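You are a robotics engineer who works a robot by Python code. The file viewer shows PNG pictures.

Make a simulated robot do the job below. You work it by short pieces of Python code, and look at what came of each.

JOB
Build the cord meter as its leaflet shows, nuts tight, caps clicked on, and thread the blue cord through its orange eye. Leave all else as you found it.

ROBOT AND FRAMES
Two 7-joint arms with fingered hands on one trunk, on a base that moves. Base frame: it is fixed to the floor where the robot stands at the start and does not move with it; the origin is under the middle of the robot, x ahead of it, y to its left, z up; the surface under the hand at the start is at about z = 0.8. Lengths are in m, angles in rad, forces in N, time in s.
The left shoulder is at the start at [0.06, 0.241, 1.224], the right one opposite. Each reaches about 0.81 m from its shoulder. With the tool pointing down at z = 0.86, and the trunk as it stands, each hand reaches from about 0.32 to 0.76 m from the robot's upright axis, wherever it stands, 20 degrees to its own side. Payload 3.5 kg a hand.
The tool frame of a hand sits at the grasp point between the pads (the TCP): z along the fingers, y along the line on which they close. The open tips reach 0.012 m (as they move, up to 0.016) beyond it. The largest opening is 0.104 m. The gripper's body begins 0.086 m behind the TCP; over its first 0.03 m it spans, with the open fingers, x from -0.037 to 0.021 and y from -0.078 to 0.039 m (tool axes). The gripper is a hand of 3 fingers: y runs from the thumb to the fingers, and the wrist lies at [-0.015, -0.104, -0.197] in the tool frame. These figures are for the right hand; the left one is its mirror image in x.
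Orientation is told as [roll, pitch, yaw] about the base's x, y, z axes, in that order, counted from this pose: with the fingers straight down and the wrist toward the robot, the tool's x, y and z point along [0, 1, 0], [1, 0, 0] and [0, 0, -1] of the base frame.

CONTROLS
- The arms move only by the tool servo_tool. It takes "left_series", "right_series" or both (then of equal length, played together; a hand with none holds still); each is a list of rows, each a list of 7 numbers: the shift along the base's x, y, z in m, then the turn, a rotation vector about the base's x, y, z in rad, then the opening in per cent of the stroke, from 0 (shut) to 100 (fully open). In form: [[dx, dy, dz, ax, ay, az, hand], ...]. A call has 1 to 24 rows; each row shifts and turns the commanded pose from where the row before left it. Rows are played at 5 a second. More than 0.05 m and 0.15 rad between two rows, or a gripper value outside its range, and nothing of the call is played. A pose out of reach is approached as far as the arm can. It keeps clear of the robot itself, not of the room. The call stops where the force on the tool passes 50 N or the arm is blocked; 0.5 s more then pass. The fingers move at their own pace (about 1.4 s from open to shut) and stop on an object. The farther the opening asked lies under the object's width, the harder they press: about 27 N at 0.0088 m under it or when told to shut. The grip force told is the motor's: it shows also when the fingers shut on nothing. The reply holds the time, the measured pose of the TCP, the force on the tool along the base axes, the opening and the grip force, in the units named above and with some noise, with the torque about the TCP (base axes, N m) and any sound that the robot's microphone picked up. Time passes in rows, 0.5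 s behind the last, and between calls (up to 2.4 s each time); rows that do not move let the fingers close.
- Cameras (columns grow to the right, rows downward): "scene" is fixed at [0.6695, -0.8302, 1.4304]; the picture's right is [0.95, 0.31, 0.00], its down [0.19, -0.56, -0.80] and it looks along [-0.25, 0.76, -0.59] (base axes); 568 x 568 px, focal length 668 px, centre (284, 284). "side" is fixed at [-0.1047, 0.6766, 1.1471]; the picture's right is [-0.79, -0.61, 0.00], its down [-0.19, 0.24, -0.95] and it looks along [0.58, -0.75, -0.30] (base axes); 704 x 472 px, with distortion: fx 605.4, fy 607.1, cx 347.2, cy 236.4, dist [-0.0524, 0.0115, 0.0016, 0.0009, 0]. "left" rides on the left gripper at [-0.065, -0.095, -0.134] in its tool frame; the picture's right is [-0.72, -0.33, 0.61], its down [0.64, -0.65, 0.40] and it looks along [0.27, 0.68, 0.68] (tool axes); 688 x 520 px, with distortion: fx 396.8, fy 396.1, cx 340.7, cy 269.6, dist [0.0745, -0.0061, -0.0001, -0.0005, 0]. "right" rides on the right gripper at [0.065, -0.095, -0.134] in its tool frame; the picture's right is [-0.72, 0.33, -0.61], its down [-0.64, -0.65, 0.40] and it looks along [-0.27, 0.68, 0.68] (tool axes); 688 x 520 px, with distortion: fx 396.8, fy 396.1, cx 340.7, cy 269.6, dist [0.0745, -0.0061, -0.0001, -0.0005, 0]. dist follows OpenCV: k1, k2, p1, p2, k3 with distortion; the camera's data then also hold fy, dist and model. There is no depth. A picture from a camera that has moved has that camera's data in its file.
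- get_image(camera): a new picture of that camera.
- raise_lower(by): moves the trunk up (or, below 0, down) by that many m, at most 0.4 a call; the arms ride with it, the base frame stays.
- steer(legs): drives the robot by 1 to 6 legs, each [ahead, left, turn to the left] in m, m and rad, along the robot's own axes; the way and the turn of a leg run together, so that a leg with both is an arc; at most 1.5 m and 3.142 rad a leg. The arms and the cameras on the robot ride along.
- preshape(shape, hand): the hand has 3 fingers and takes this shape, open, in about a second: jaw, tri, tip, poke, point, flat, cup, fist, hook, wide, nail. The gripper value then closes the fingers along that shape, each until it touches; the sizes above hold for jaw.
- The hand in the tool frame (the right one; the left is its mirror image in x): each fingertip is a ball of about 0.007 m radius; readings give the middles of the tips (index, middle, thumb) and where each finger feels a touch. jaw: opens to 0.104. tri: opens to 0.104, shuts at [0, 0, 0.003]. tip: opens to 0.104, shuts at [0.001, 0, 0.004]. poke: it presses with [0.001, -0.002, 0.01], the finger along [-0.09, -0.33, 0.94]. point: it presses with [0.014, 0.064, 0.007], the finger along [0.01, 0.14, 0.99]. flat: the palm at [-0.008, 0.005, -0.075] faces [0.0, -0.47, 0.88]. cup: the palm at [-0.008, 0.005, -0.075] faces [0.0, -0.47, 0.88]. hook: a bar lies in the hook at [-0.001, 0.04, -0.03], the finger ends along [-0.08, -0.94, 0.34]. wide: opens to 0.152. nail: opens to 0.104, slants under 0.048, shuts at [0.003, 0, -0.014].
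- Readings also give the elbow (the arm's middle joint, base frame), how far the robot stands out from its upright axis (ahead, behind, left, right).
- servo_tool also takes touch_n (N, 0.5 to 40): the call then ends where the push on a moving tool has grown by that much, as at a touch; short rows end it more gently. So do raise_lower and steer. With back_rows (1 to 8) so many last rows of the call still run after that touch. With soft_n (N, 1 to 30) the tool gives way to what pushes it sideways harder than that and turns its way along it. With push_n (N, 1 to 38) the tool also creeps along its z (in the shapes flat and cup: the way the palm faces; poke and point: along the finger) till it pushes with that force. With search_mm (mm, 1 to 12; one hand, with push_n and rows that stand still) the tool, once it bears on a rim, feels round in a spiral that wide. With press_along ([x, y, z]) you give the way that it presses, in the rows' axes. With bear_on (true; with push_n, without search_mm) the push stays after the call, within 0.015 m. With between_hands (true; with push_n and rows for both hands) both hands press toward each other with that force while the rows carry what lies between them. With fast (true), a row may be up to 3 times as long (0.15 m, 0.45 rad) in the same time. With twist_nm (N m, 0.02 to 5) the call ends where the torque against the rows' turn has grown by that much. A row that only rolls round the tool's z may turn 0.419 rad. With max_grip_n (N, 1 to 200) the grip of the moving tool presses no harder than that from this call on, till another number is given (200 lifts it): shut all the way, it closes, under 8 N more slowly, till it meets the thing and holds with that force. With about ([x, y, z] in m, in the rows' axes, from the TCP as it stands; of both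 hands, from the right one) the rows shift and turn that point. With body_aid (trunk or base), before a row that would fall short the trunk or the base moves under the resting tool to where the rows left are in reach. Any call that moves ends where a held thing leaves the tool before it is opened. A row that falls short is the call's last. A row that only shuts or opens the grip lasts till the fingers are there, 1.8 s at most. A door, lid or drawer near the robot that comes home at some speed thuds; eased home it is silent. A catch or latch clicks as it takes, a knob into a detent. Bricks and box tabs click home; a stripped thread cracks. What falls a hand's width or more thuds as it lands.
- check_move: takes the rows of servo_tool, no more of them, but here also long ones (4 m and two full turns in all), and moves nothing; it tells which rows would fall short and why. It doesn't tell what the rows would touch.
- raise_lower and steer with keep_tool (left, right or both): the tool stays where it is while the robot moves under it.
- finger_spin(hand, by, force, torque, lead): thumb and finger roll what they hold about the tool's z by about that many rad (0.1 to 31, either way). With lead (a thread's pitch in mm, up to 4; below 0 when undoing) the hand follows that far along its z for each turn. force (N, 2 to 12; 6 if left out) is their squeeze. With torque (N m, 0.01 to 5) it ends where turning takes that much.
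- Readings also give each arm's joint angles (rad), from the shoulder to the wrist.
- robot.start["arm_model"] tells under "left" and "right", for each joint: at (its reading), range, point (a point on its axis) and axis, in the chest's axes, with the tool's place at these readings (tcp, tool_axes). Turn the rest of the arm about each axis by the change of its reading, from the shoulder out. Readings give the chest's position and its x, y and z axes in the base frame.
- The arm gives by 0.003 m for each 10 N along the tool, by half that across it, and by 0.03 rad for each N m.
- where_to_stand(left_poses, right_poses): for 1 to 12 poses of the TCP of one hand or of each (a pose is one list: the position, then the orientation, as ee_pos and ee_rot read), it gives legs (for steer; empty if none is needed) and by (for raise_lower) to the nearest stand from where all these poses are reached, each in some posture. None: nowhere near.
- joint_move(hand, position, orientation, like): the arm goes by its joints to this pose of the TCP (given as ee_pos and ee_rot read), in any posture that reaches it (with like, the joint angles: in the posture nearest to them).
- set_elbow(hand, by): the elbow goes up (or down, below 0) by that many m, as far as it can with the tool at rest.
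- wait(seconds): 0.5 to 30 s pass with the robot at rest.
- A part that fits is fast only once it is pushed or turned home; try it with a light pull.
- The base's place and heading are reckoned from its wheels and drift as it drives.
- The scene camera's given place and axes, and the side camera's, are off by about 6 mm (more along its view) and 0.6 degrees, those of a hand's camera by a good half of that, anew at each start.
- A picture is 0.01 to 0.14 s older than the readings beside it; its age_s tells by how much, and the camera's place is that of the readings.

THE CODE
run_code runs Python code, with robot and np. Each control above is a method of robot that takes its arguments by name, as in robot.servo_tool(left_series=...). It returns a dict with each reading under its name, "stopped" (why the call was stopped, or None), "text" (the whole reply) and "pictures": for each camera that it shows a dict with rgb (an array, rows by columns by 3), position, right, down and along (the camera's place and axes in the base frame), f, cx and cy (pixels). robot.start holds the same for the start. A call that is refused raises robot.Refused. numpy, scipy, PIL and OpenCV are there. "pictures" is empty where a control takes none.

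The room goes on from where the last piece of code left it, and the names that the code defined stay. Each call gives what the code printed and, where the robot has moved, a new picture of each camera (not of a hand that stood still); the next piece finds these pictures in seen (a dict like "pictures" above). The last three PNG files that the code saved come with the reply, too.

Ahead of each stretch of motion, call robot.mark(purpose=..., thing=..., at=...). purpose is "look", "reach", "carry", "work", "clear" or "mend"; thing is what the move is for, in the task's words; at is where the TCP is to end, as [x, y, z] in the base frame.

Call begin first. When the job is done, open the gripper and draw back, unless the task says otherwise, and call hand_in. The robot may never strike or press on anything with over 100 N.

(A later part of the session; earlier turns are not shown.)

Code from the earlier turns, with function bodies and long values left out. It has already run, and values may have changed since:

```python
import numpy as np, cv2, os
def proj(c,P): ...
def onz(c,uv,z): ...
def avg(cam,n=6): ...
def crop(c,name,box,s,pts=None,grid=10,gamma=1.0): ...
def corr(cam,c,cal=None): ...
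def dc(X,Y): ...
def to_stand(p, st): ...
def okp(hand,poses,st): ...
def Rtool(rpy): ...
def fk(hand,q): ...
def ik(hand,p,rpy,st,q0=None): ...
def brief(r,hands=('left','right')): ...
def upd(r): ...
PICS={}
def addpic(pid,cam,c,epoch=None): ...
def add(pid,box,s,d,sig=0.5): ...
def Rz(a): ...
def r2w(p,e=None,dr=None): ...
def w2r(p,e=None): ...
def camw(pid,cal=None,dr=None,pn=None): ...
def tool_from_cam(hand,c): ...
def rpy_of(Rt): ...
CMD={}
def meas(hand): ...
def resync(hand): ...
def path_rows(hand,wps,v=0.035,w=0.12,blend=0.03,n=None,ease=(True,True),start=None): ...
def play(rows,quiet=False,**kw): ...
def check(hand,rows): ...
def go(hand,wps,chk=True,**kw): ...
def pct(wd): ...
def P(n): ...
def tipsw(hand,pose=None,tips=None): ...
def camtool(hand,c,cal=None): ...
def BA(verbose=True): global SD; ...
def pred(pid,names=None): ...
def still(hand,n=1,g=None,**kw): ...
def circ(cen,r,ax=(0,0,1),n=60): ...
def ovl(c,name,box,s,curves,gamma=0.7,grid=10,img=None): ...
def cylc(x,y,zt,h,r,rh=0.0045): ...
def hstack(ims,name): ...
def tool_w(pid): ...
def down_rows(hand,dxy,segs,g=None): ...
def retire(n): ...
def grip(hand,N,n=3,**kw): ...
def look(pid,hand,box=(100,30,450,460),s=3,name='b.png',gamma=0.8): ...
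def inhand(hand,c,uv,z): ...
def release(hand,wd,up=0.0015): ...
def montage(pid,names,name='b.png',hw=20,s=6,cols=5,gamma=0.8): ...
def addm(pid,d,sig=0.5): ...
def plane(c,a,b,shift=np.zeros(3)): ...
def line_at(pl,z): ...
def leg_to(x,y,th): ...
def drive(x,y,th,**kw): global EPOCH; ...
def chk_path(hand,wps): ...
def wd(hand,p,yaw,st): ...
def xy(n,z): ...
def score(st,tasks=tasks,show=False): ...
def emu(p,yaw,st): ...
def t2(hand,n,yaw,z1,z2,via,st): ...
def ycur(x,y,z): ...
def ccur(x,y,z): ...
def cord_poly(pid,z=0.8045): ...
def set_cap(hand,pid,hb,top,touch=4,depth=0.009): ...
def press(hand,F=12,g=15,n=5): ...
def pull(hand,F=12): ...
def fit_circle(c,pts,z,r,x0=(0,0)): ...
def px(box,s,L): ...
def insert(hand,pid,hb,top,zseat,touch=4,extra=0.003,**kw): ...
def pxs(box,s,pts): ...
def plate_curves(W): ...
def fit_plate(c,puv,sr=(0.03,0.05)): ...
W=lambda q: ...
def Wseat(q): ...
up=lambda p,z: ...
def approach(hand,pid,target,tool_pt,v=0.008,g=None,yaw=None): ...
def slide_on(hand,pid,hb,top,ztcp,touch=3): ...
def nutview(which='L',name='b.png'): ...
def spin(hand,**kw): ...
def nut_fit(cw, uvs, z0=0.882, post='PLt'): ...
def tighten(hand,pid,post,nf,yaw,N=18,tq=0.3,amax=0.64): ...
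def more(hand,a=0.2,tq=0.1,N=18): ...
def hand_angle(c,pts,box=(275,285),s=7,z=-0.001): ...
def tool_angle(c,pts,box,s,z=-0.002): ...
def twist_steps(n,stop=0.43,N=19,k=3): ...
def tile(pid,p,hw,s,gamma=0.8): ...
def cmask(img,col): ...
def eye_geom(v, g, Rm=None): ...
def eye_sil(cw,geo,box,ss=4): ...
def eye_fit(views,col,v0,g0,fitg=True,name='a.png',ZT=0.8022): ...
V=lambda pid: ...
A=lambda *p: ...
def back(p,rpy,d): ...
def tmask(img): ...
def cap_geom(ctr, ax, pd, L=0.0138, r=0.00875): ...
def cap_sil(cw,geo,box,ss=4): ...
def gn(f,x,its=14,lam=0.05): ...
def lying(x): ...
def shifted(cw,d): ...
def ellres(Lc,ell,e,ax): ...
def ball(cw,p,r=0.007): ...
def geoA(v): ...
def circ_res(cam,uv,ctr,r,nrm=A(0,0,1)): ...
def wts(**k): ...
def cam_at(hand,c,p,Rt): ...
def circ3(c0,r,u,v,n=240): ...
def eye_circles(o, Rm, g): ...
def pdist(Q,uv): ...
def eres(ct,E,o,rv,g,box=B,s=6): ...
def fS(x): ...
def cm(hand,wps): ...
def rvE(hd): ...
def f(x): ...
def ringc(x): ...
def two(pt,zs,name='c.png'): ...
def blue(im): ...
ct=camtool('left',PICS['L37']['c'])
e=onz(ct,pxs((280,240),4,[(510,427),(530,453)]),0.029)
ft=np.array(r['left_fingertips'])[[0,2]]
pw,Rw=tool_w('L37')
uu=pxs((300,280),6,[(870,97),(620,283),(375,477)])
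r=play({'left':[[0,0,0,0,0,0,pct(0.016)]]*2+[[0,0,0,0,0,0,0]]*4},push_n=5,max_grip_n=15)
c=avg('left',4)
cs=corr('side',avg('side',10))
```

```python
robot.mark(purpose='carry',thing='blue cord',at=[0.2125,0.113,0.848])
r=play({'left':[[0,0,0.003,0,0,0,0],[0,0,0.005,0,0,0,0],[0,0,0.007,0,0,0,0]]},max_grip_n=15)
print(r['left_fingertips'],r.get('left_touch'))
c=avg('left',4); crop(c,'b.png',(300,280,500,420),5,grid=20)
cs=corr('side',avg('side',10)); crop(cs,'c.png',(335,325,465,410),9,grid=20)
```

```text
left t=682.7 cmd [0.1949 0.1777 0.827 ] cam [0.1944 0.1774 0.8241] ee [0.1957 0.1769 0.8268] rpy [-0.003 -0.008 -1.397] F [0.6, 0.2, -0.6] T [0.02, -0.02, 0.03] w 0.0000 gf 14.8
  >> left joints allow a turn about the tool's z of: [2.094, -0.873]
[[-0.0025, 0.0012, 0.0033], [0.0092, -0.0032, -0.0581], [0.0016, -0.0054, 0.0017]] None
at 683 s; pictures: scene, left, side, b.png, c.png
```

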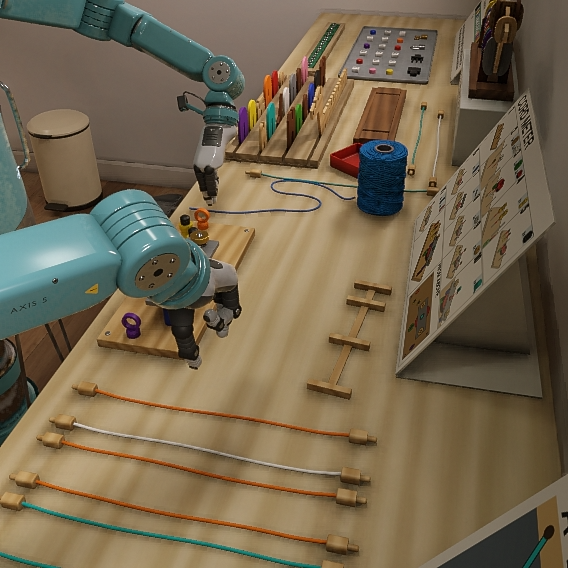

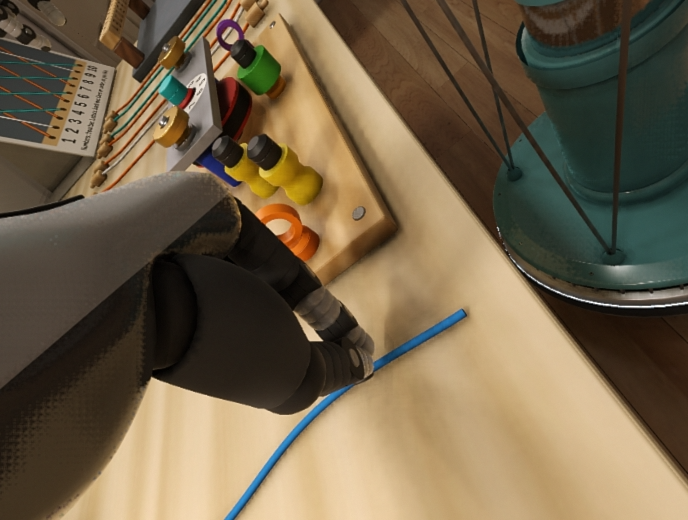

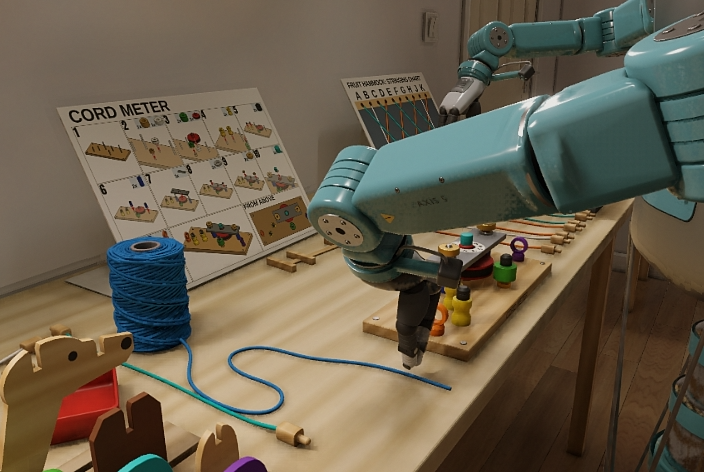

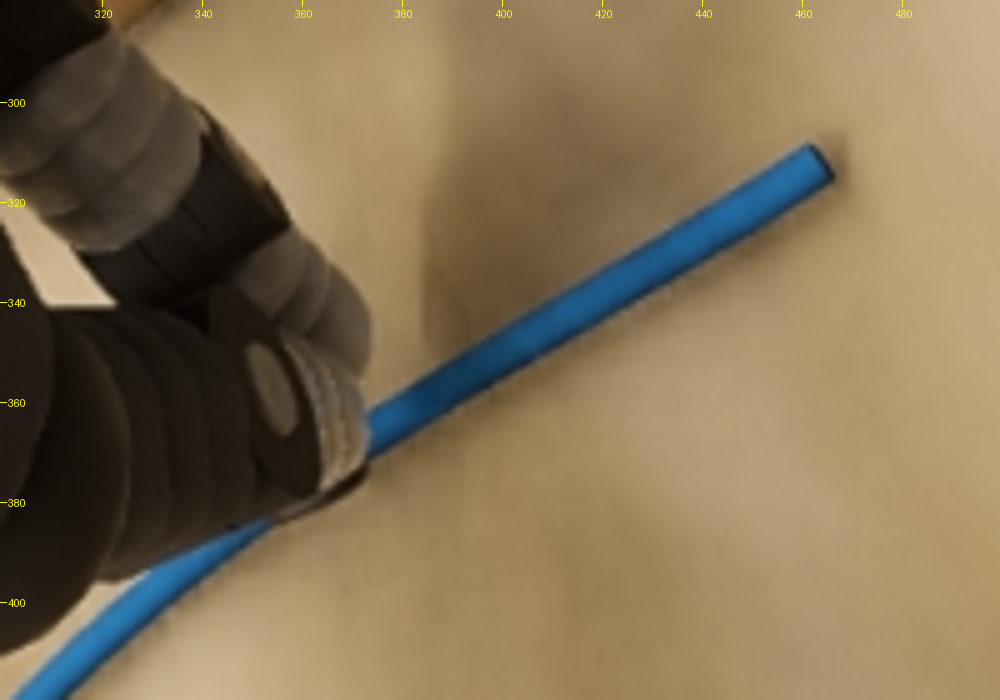

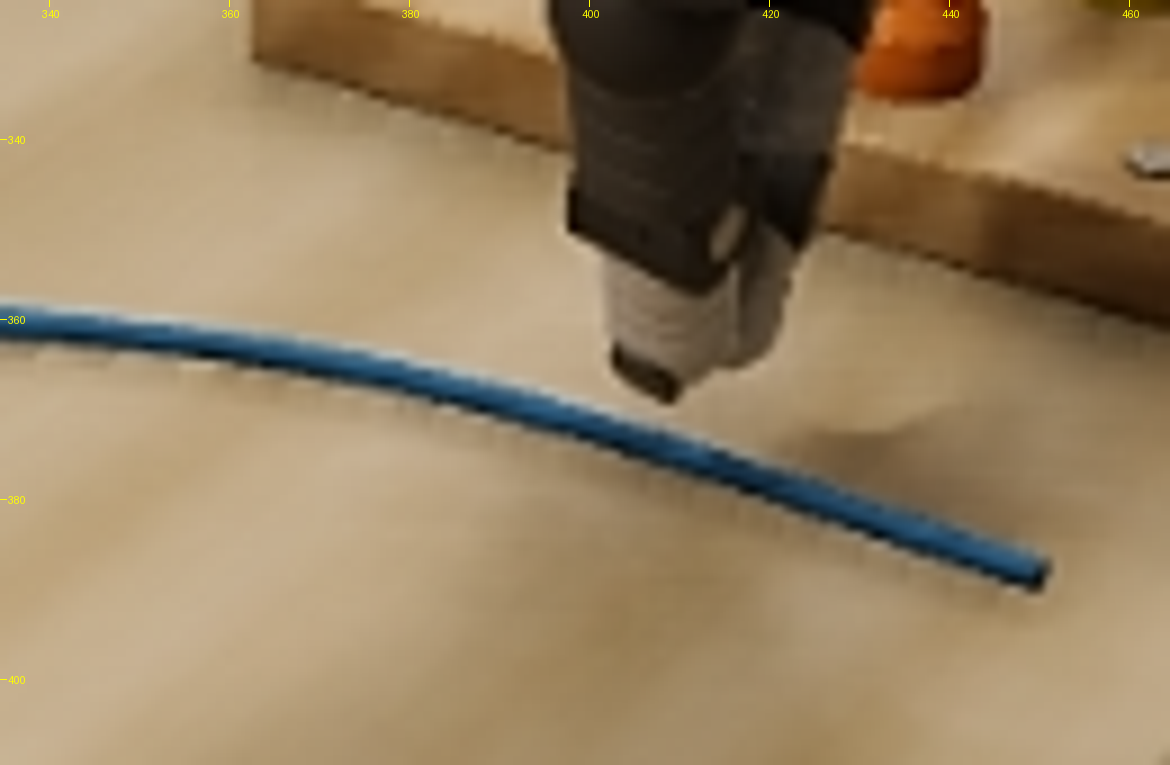

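```python
print(r['text'])
c=avg('left',4); addpic('L38','left',c)
uu=pxs((300,280),5,[(820,163),(600,300),(375,434),(150,600)])
for z in(0.020,0.022,0.024): print(np.round(onz(ct,uu,z),4).tolist())
def side_line(cs,x0,x1,yf,step=5,hw=8):
    m=blue(cs['rgb']); pts=[]
    for x in range(x0,x1,step):
        y0=int(yf(x))-hw; w=m[y0:y0+2*hw,x]
        if w.sum()>1: pts.append((x,y0+(w*np.arange(2*hw)).sum()/w.sum()))
    return np.array(pts)
pts=side_line(cs,380,451,lambda x:366+(x-380)*0.31); print(np.round(onz(cs,pts,0.8043)[::-1,:2],4).tolist())
crop(c,'a.png',(0,0,688,520),2,grid=20)
print(pred('L38',['scNL','scNR','PLt']))
```

```text
time: 682.7
left_ee_pos: [0.1957, 0.1769, 0.8268]
left_ee_rot: [0.0, -0.007, -1.398]
left_force: [0.6, 0.2, -0.6]
left_torque: [0.02, -0.02, 0.03]
left_width: 0.0
left_grip_force: 14.8
left_shape: tip
left_fingertips: [[-0.0025, 0.0012, 0.0033], [0.0092, -0.0032, -0.0581], [0.0016, -0.0054, 0.0017]]
left_joint angles: [1.21, 0.838, -1.529, 1.452, 1.981, -1.1, -1.52]
left_elbow: [-0.0674, 0.299, 1.1206]
right_ee_pos: [0.4193, -0.33, 0.9495]
right_ee_rot: [0.006, -0.002, 1.402]
right_force: [0.4, 0.3, 0.4]
right_torque: [-0.01, -0.01, 0.0]
right_width: 0.0414
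right_grip_force: 0.0
right_shape: tip
right_fingertips: [[0.0003, 0.0281, 0.004], [-0.0081, -0.0044, -0.0471], [0.0003, -0.0277, 0.0027]]
right_joint angles: [-0.068, 1.41, 0.017, 2.068, 1.669, -0.925, -0.531]
right_elbow: [0.2411, -0.6522, 1.1708]
left joints allow a turn about the tool's z of: [2.094, -0.873]
trunk travel left (down, up): [-0.32, 0.434]
robot x, y, heading: [-0.0843, -0.2181, 0.489]
stands out: [0.532, 0.24, 0.511, 0.607]
chest position: [-0.05, -0.1964, 1.2278]
chest axes: [[0.8738, 0.4733, -0.1116], [-0.4763, 0.8793, 0.0], [0.0981, 0.0532, 0.9938]]
[[-0.0445, -0.006, 0.02], [-0.0219, -0.0038, 0.02], [0.0033, -0.0007, 0.02], [0.0322, 0.0002, 0.02]]
[[-0.0443, -0.0049, 0.022], [-0.0214, -0.0027, 0.022], [0.0041, 0.0005, 0.022], [0.0335, 0.0014, 0.022]]
[[-0.044, -0.0038, 0.024], [-0.0208, -0.0015, 0.024], [0.005, 0.0017, 0.024], [0.0347, 0.0025, 0.024]]
[[0.1489, 0.1735], [0.1542, 0.1747], [0.1599, 0.1751], [0.1658, 0.1754], [0.1717, 0.1758], [0.1777, 0.1761], [0.1837, 0.1765], [0.1898, 0.1768], [0.1959, 0.1773], [0.202, 0.1778], [0.2081, 0.1784], [0.2142, 0.1791], [0.2201, 0.1803], [0.226, 0.1814], [0.2319, 0.1827]]
{'scNL': array([357.102 , 211.9033]), 'scNR': array([271.8922,  24.4641]), 'PLt': array([160.1846, 118.4976])}
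at 683 s; pictures: a.png
```

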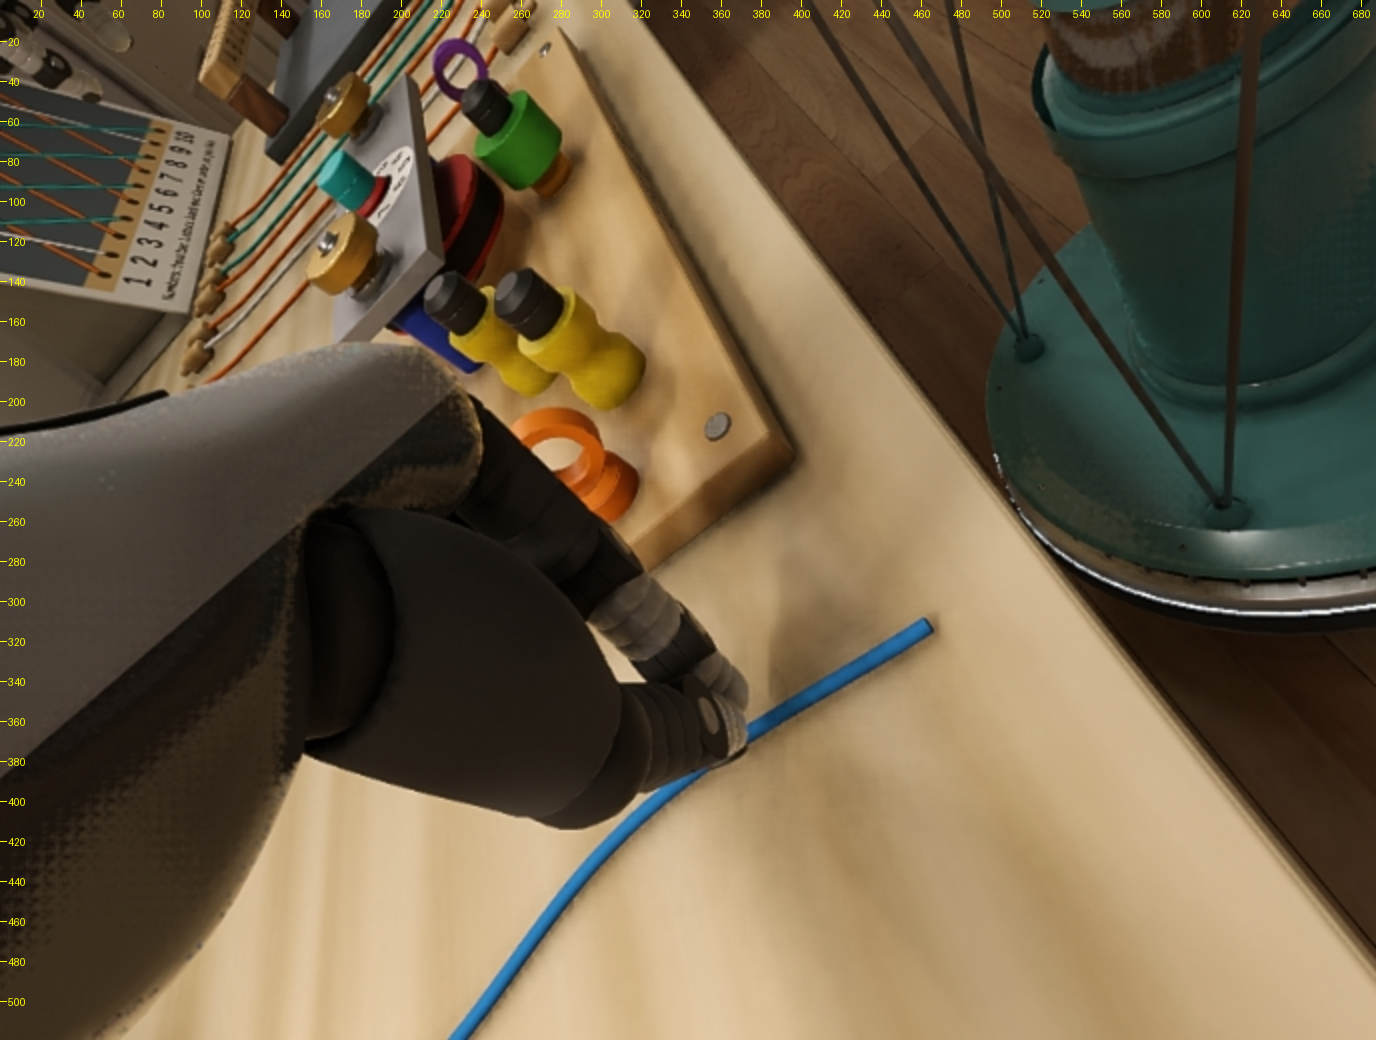

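```python
robot.mark(purpose='mend',thing='blue cord',at=[0.194,0.176,0.811])
p=CMD['left'][0]
r=go('left',[(p+[-0.001,-0.0008,-0.004],[0,0,-1.48],pct(0.013))],n=4,quiet=True)
print(r['left_fingertips'],r['left_width'])
r=play({'left':down_rows('left',[0,0],[(0.006,0.003),(0.008,0.0013)])},touch_n=3)
print(r['left_fingertips'],r.get('left_touch'))
r=still('left',4,push_n=6)
print(r['left_fingertips'],r.get('left_touch'))
c=avg('left',4); addpic('L39','left',c); crop(c,'b.png',(300,280,460,420),6,grid=20)
cs=corr('side',avg('side',10)); crop(cs,'c.png',(375,335,460,400),12,grid=20)
```

```text
>> left joints allow a turn about the tool's z of: [2.094, -0.873]
[[0.0001, 0.0158, 0.0048], [0.0088, -0.0037, -0.0474], [0.0004, -0.0139, 0.0024]] 0.0112
left t=686.0 cmd [0.1939 0.1769 0.809 ] cam [0.1934 0.177  0.8119] ee [0.1933 0.1765 0.8128] rpy [-0.001 -0.    -1.483] F [0.6, 0.1, 0.4] T [-0.01, 0.03, -0.02] w 0.0132 gf 0.0
STOPPED: stopped in row 8 (left hand): the force on the tool changed by as much as was asked; the commanded pose now lies on the row's line, as far along as the tool got
  >> left joints allow a turn about the tool's z of: [2.094, -0.873] | stopped in row 8 (left hand): the force on the tool changed by as much as was asked; the commanded pose now lies on the row's line, as far along as the tool got
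[[-0.0011, 0.0132, 0.0051], [0.0088, -0.0037, -0.0474], [0.0004, -0.0139, 0.0024]] [[-0.0033, 0.0158, 0.0115], None, None]
left t=687.4 cmd [0.1934 0.177  0.8119] cam [0.1936 0.1769 0.8118] ee [0.1935 0.1764 0.8126] rpy [-0.001 -0.001 -1.483] F [-1.3, 0.3, 6.6] T [-0.07, 0.0, 0.01] w 0.0132 gf 0.0
  >> left joints allow a turn about the tool's z of: [1.92, -0.873]
[[-0.0004, 0.0137, 0.0043], [0.0088, -0.0037, -0.0474], [0.0004, -0.0139, 0.0024]] [[-0.003, 0.0152, 0.0121], None, [-0.0041, -0.0177, 0.0118]]
at 687 s; pictures: scene, left, side, b.png, c.png
```

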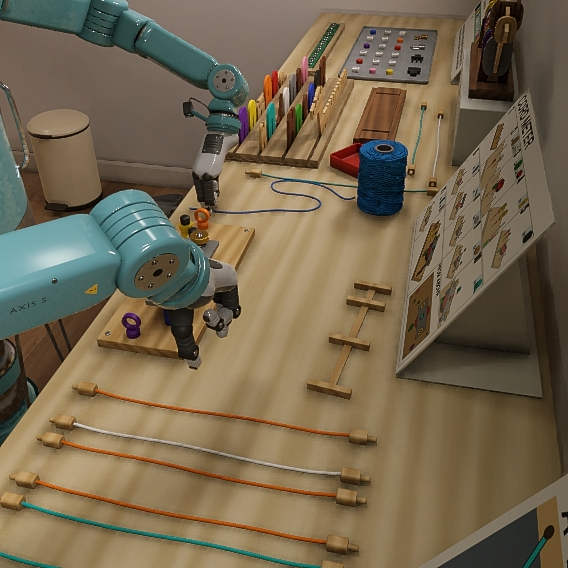

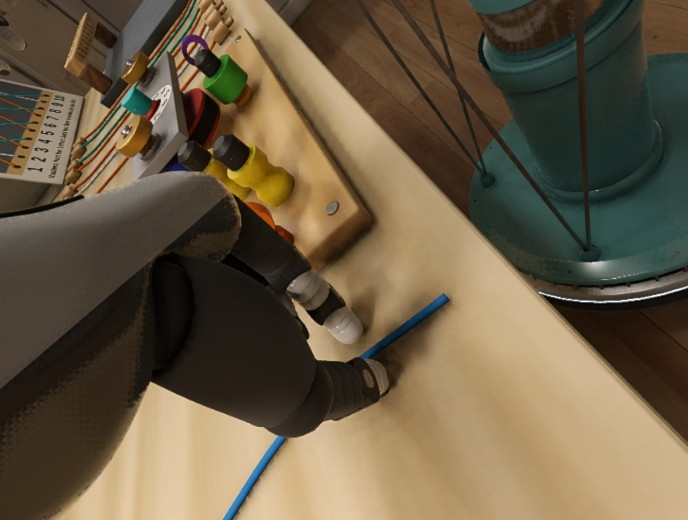

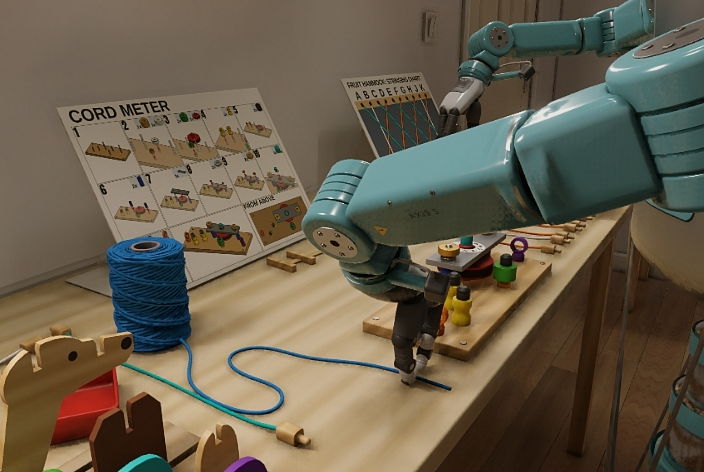

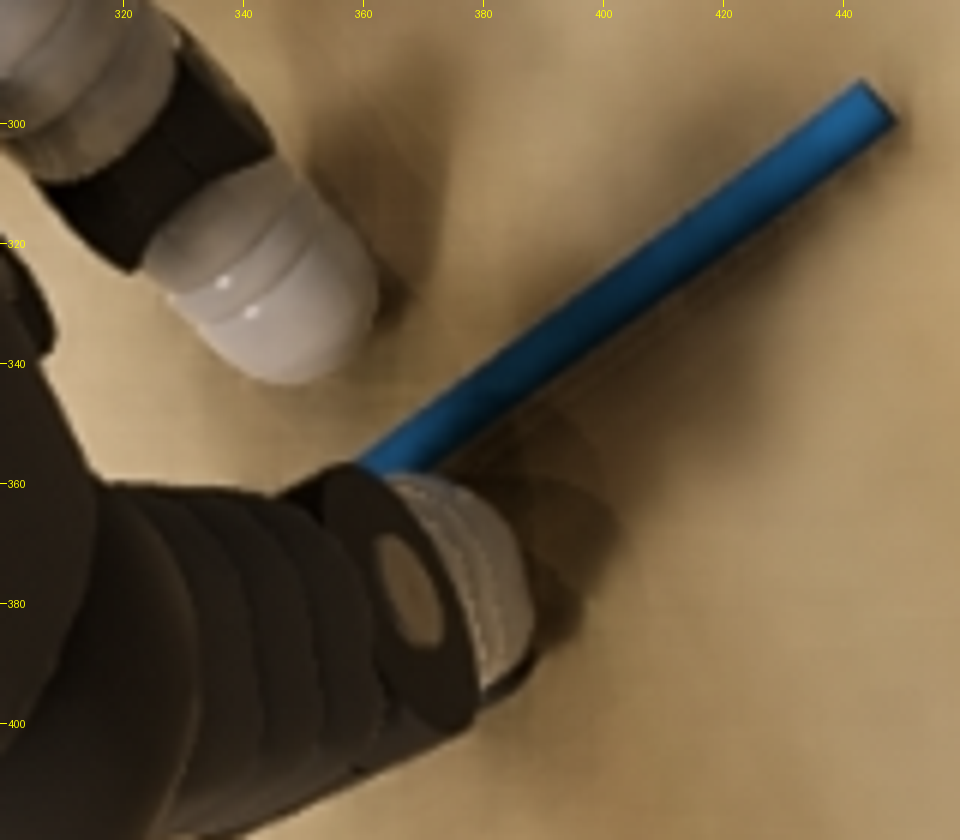

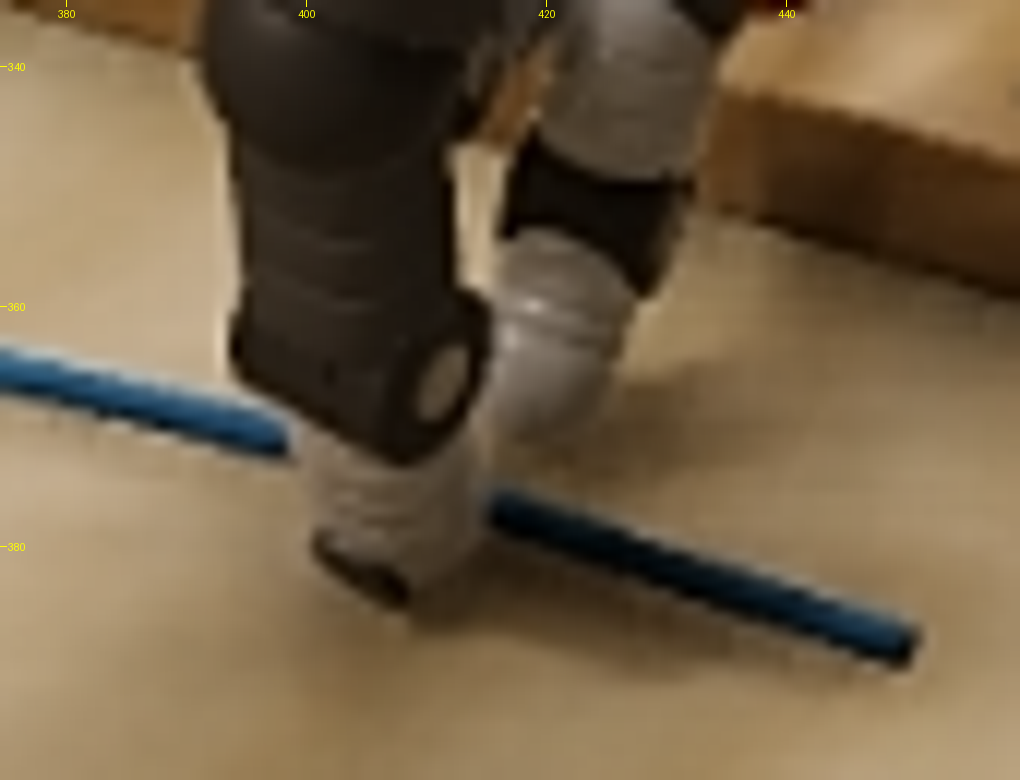

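```python
c=PICS['L39']['c']; crop(c,'a.png',(380,120,688,460),3,grid=20)
add('L38',(0,0),2,dict(scNL=(718,426),scNR=(546,49),PLt=(324,241)),sig=0.8); BA(False)
cw=camw('L38'); print(tool_w('L38')[0])
crop(PICS['L38']['c'],'b.png',(400,120,688,500),3,grid=20,pts=proj(cw,[[x,y,0.8022] for x in(0.11,0.12,0.13) for y in np.arange(0.10,0.27,0.02)]))
crop(cs,'c.png',(420,340,540,472),7,grid=20,pts=proj(cs,[[x,y,0.8022] for x in(0.11,0.12,0.13) for y in np.arange(0.10,0.27,0.02)]))
```

```text
[0.1942 0.1751 0.8247]
at 687 s; pictures: a.png, b.png, c.png
```

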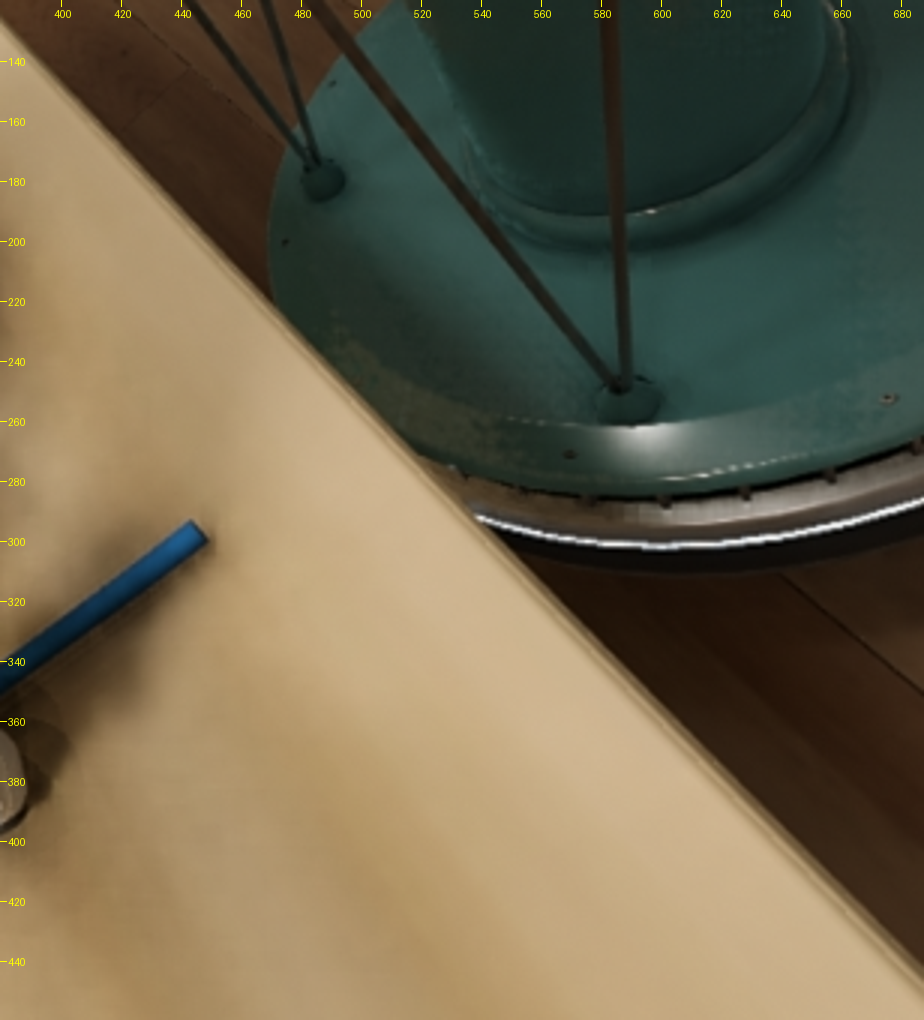

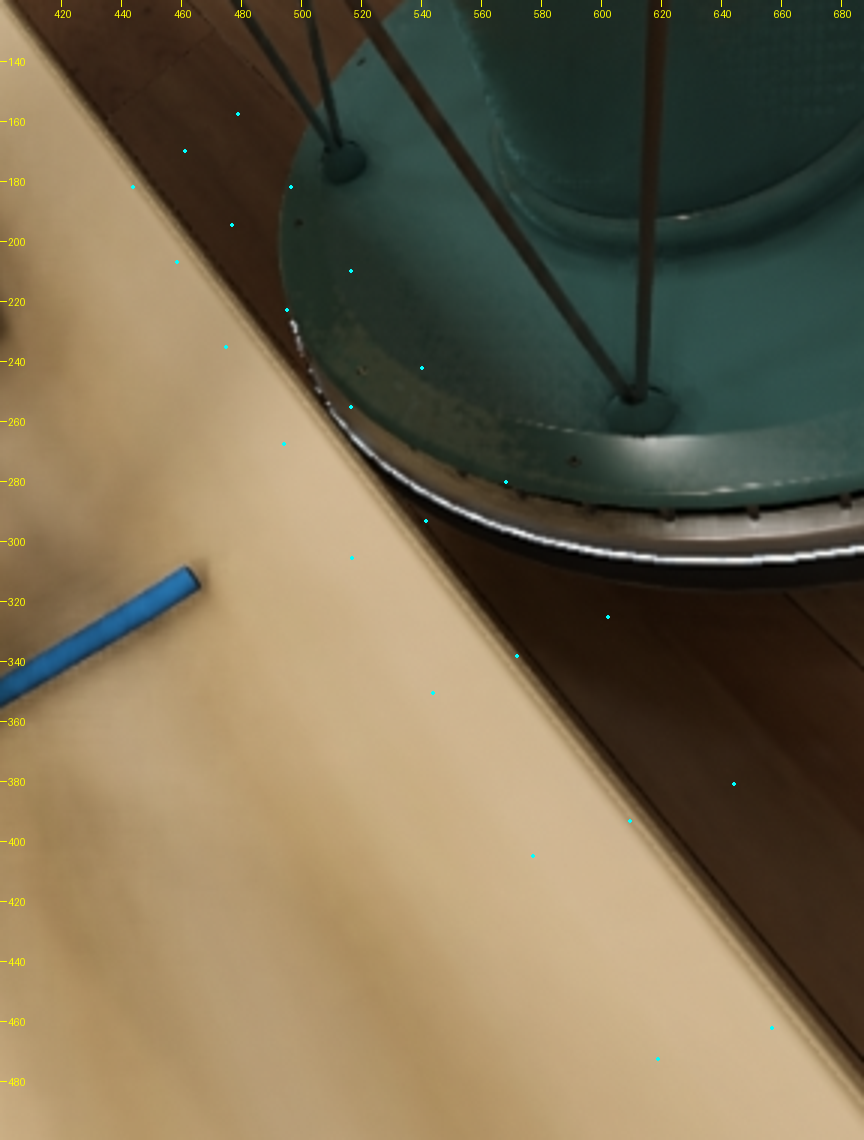

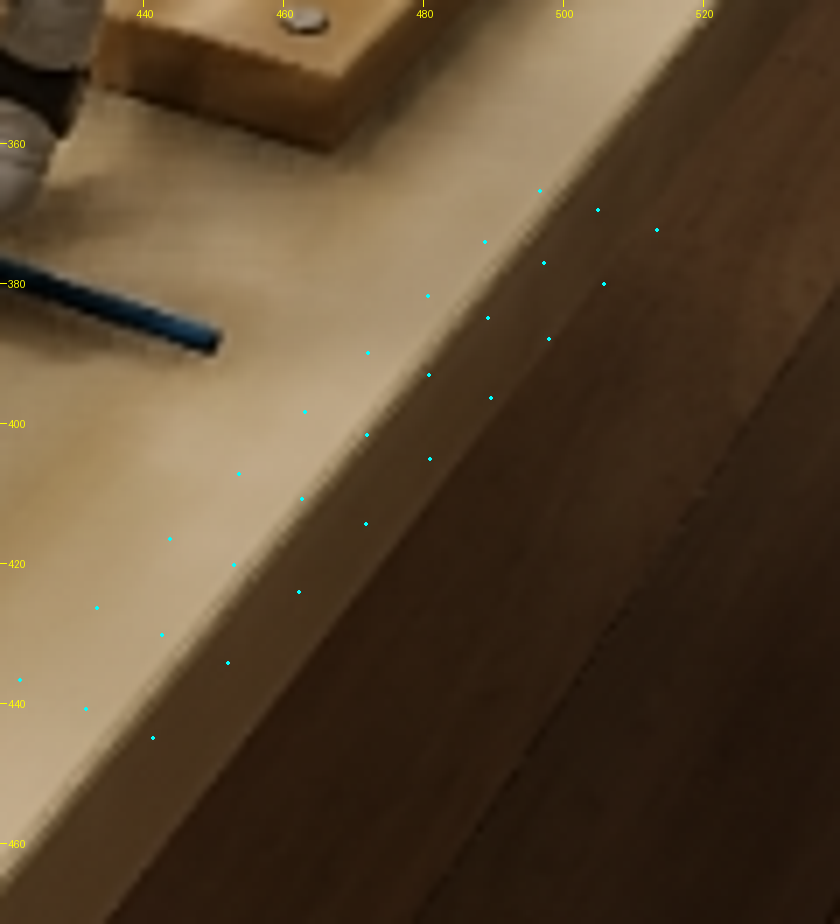

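```python
robot.mark(purpose='work',thing='blue cord',at=[0.128,0.171,0.812])
ax=A(np.cos(0.087),np.sin(0.087),0); p=CMD['left'][0]; g=pct(0.013)
rows=[[0,0,0.003,0,0,0,g]]+[[*(ax*s+[0,0,dz]),0,0,0,g] for s,dz in((0.004,0.002),(0.007,0),(0.006,0),(0.003,-0.002),(0,-0.002))]
r=play({'left':[[float(x) for x in row] for row in rows]},quiet=True)
r=play({'left':[[0,0,0,0,0,0,g]]*2+[[0,0,0,0,0,0,0]]*2},push_n=3,max_grip_n=15)
print(r['left_fingertips'],r.get('left_touch'))
r=play({'left':[[float(x) for x in(*(-ax*s),0,0,0,0)] for s in(0.002,0.005,0.007,0.007,0.006,0.003)]},push_n=2,max_grip_n=15)
print(r['left_fingertips'],r.get('left_touch'))
c=avg('left',4); crop(c,'b.png',(300,240,540,420),4,grid=20)
cs=corr('side',avg('side',10)); crop(cs,'c.png',(335,325,505,420),7,grid=20)
```

```text
>> left joints allow a turn about the tool's z of: [1.92, -0.873]
left t=690.7 cmd [0.2136 0.1787 0.8128] cam [0.2138 0.178  0.8093] ee [0.2145 0.1796 0.8109] rpy [-0.001  0.    -1.483] F [0.7, -0.2, 3.3] T [-0.01, 0.0, -0.02] w 0.0063 gf 15.7
  >> left joints allow a turn about the tool's z of: [1.92, -0.873]
[[-0.0022, 0.0045, 0.0022], [0.009, -0.0016, -0.0578], [0.0001, -0.004, 0.0009]] None
left t=692.4 cmd [0.1839 0.1754 0.8093] cam [0.1843 0.1757 0.8101] ee [0.1853 0.1764 0.8105] rpy [-0.    -0.    -1.485] F [0.9, -1.1, 2.4] T [0.01, -0.04, 0.01] w 0.0055 gf 15.2
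  >> left joints allow a turn about the tool's z of: [2.094, -0.873]
[[-0.0022, 0.0045, 0.0022], [0.009, -0.0016, -0.0578], [0.0001, -0.004, 0.0009]] None
at 692 s; pictures: scene, left, side, b.png, c.png
```

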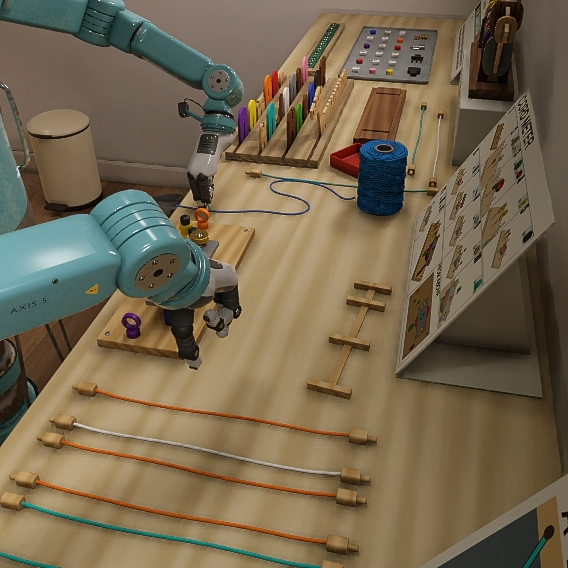

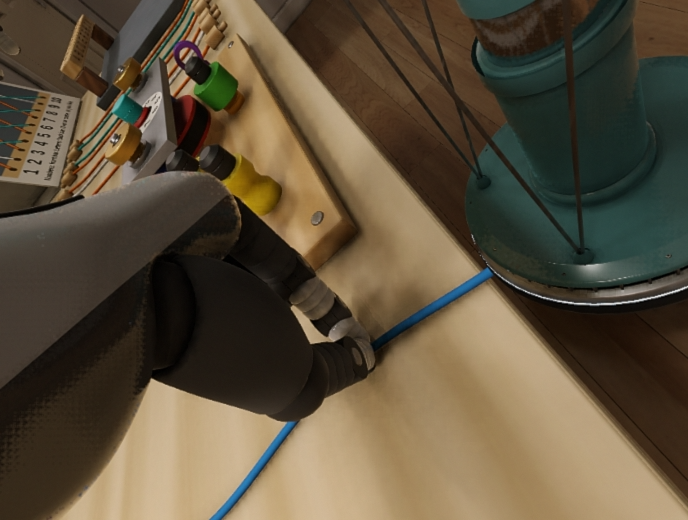

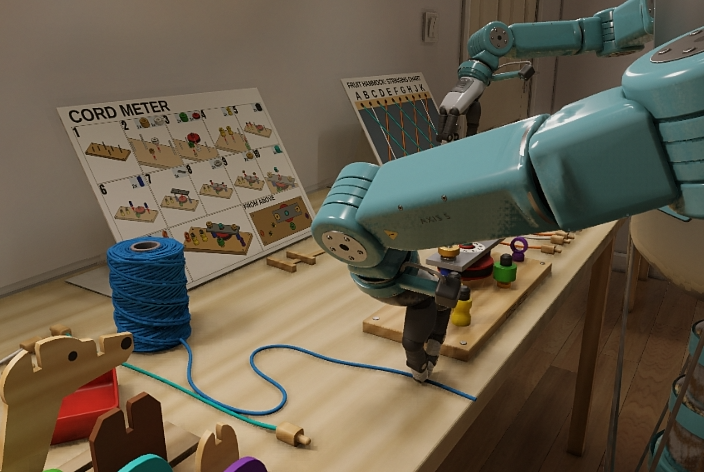

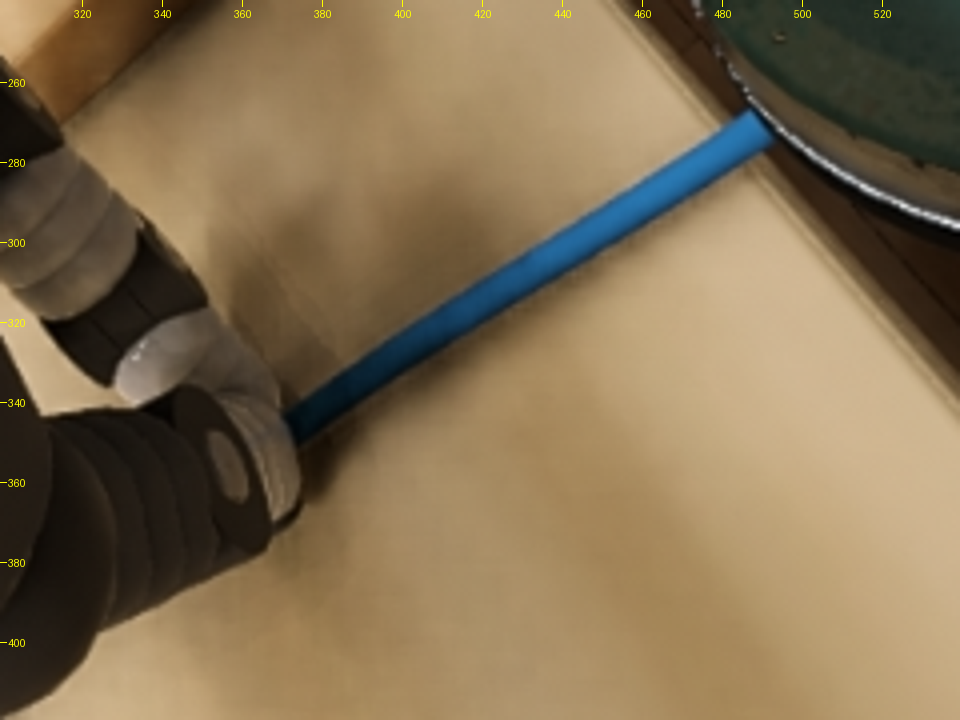

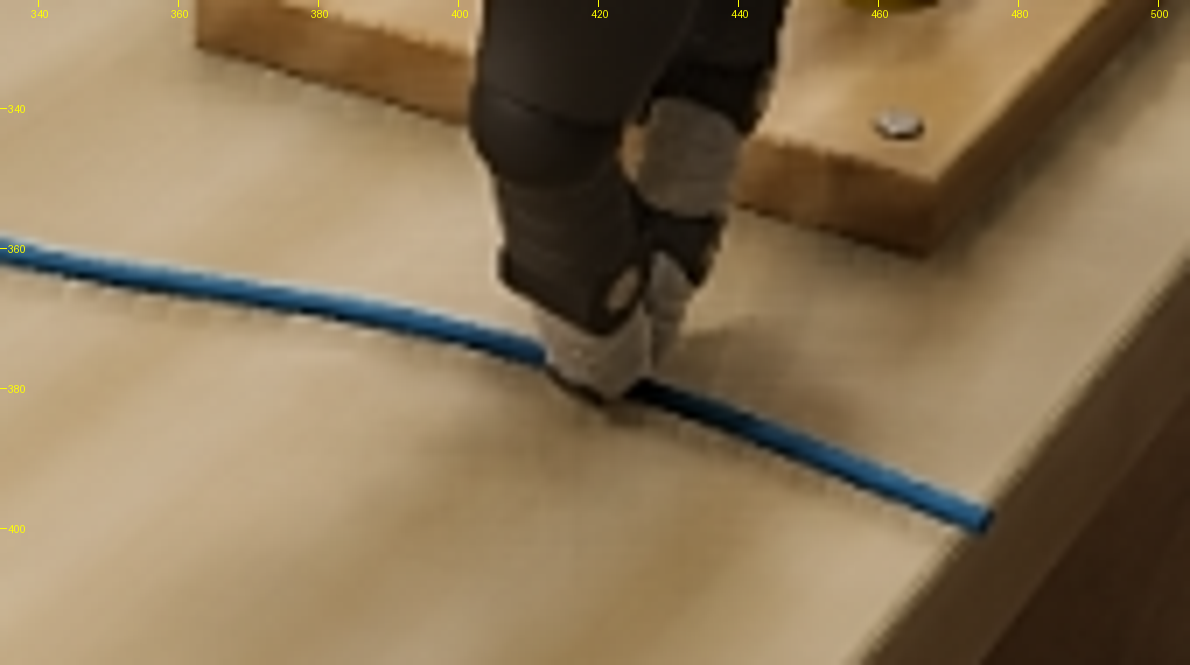

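```python
robot.mark(purpose='carry',thing='blue cord',at=[0.2125,0.113,0.848])
r=play({'left':[[0,0,0.002,0,0,0,0],[0,0,0.003,0,0,0,0],[0,0,0.004,0,0,0,0],[0,0,0.004,0,0,0,0]]},max_grip_n=15)
print(r['left_fingertips'],r.get('left_touch'))
c=avg('left',4); crop(c,'b.png',(300,240,540,420),4,grid=20)
cs=corr('side',avg('side',10)); crop(cs,'c.png',(335,325,505,420),7,grid=20)
```

```text
left t=693.6 cmd [0.1843 0.1757 0.8231] cam [0.1824 0.1761 0.8154] ee [0.1832 0.1765 0.8166] rpy [-0.001 -0.    -1.484] F [0.6, -0.4, -0.4] T [-0.01, 0.02, 0.05] w 0.0000 gf 10.0
STOPPED: stopped in row 4 (left hand): the held thing left the tool; the commanded pose is now the measured one
  >> left joints allow a turn about the tool's z of: [2.094, -0.873] | stopped in row 4 (left hand): the held thing left the tool; the commanded pose is now the measured one
[[-0.0003, 0.0067, 0.0039], [0.0089, -0.0031, -0.048], [-0.0001, -0.0063, 0.0032]] None
at 694 s; pictures: scene, left, side, b.png, c.png
```

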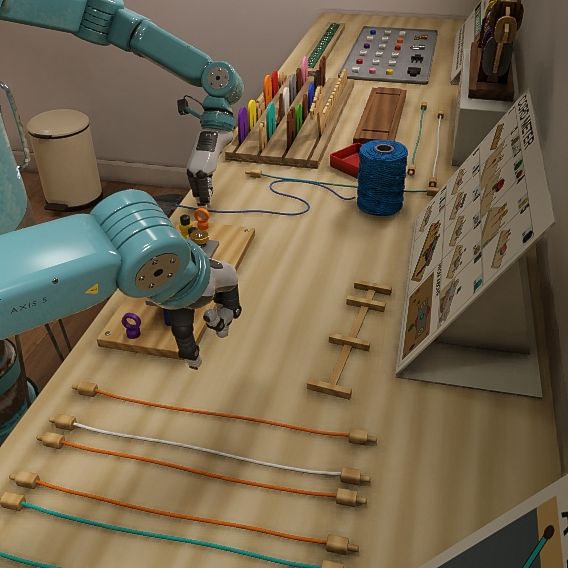

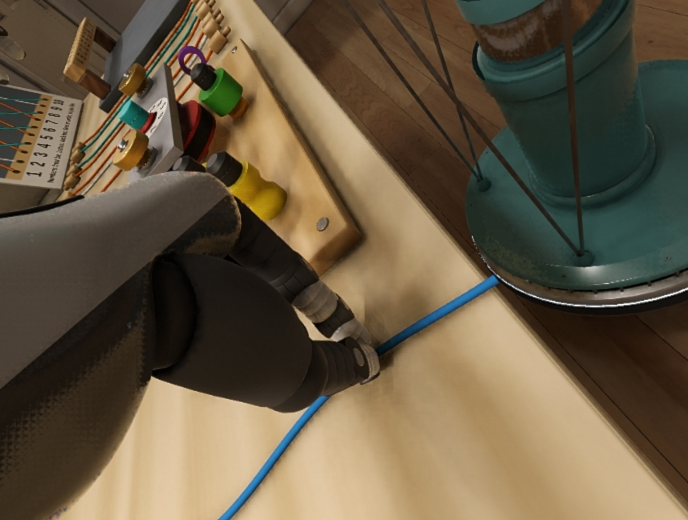

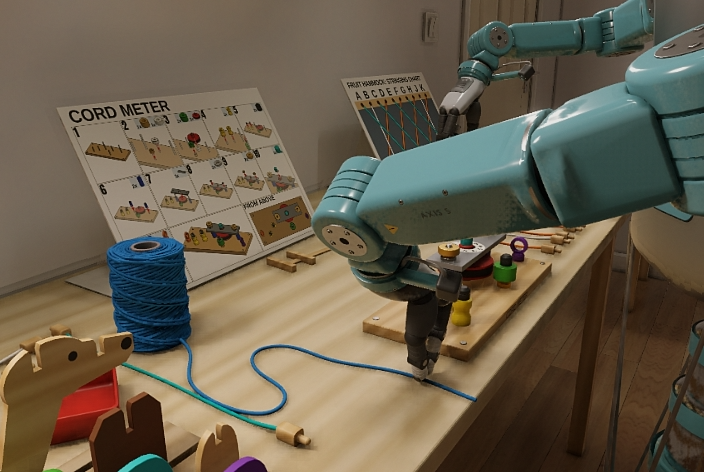

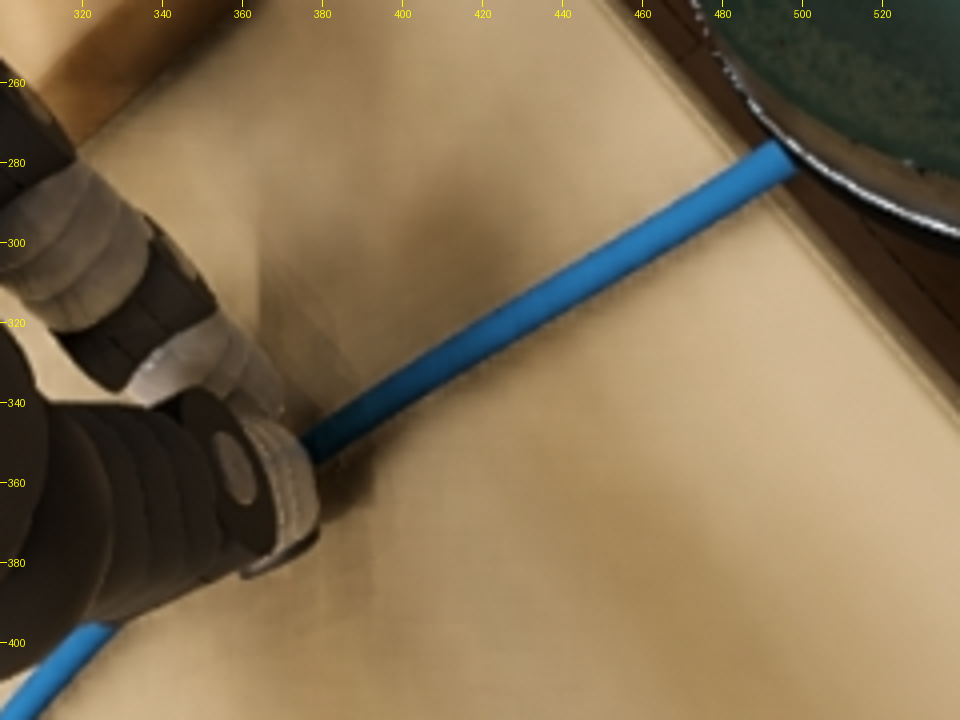

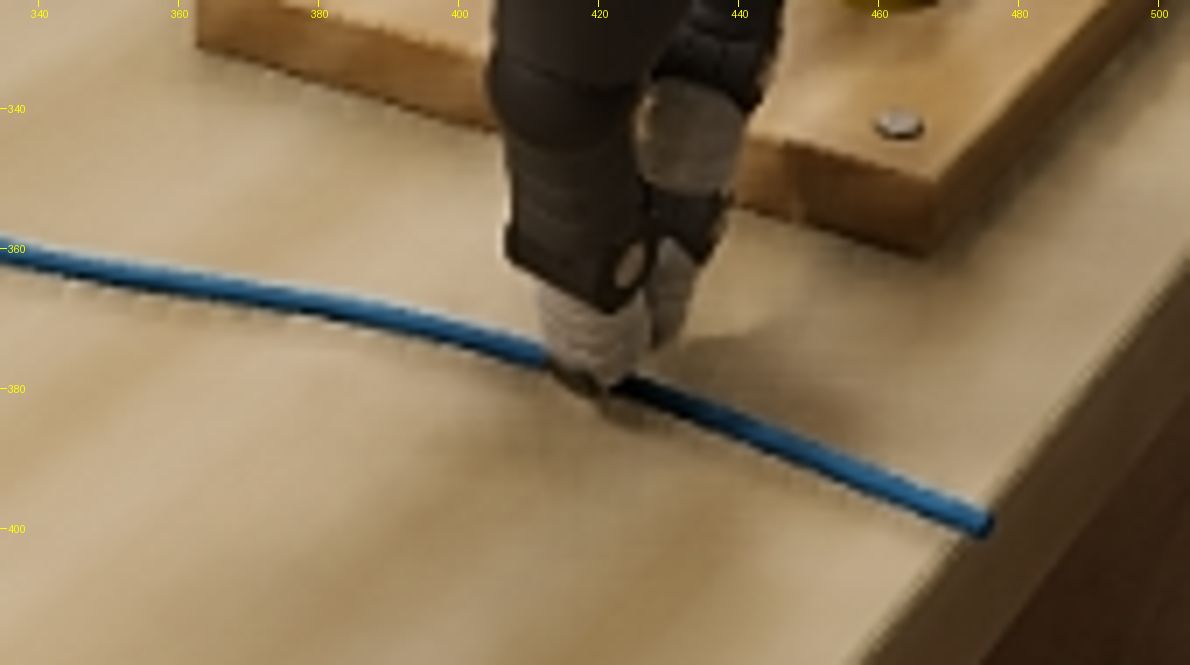

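```python
robot.mark(purpose='work',thing='blue cord',at=[0.129,0.171,0.811])
g=pct(0.012)
r=play({'left':[[0.0005,0,0,0,0,0,g],[0.0005,0,-0.0015,0,0,0,g],[0,0,-0.0015,0,0,0,g]]},quiet=True)
r=play({'left':[[0,0,0,0,0,0,g]]*2+[[0,0,0,0,0,0,0]]*2},push_n=3,max_grip_n=15)
print(r['left_fingertips'],r.get('left_touch'))
L=CMD['left'][0][0]-0.130; sh=np.array([0.3,0.75,1,1,1,1,1,1,0.75,0.3]); sh=sh/sh.sum()*L
r=play({'left':[[float(x) for x in(*(-ax*s),0,0,0,0)] for s in sh]},push_n=2,max_grip_n=15)
print(r['left_fingertips'],r.get('left_touch'))
c=avg('left',4); addpic('L40','left',c); crop(c,'b.png',(300,240,540,420),4,grid=20)
cs=corr('side',avg('side',10)); crop(cs,'c.png',(400,335,570,450),7,grid=20,gamma=0.7)
cn=corr('scene',avg('scene',10)); crop(cn,'a.png',(120,170,230,240),10,grid=20,gamma=0.7)
```

```text
>> left joints allow a turn about the tool's z of: [2.094, -0.873]
left t=696.6 cmd [0.1834 0.1761 0.8124] cam [0.1847 0.1769 0.811 ] ee [0.1848 0.1748 0.8114] rpy [-0.001 -0.001 -1.483] F [0.2, -0.6, 2.3] T [0.01, 0.01, -0.02] w 0.0001 gf 14.9
  >> left joints allow a turn about the tool's z of: [2.094, -0.873]
[[-0.0019, 0.0021, 0.0038], [0.0091, -0.0024, -0.0503], [-0.0001, -0.004, 0.0017]] None
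left t=699.0 cmd [0.1302 0.1721 0.811 ] cam [0.1297 0.1703 0.8109] ee [0.1297 0.1706 0.8115] rpy [-0.001 -0.    -1.483] F [0.7, 0.2, 2.1] T [-0.01, 0.01, -0.01] w 0.0001 gf 15.0
  >> left joints allow a turn about the tool's z of: [2.443, -0.873]
[[-0.0019, 0.0021, 0.0038], [0.0092, -0.0024, -0.06], [0.0011, -0.0032, 0.0022]] None
at 699 s; pictures: scene, left, side, b.png, c.png, a.png
```

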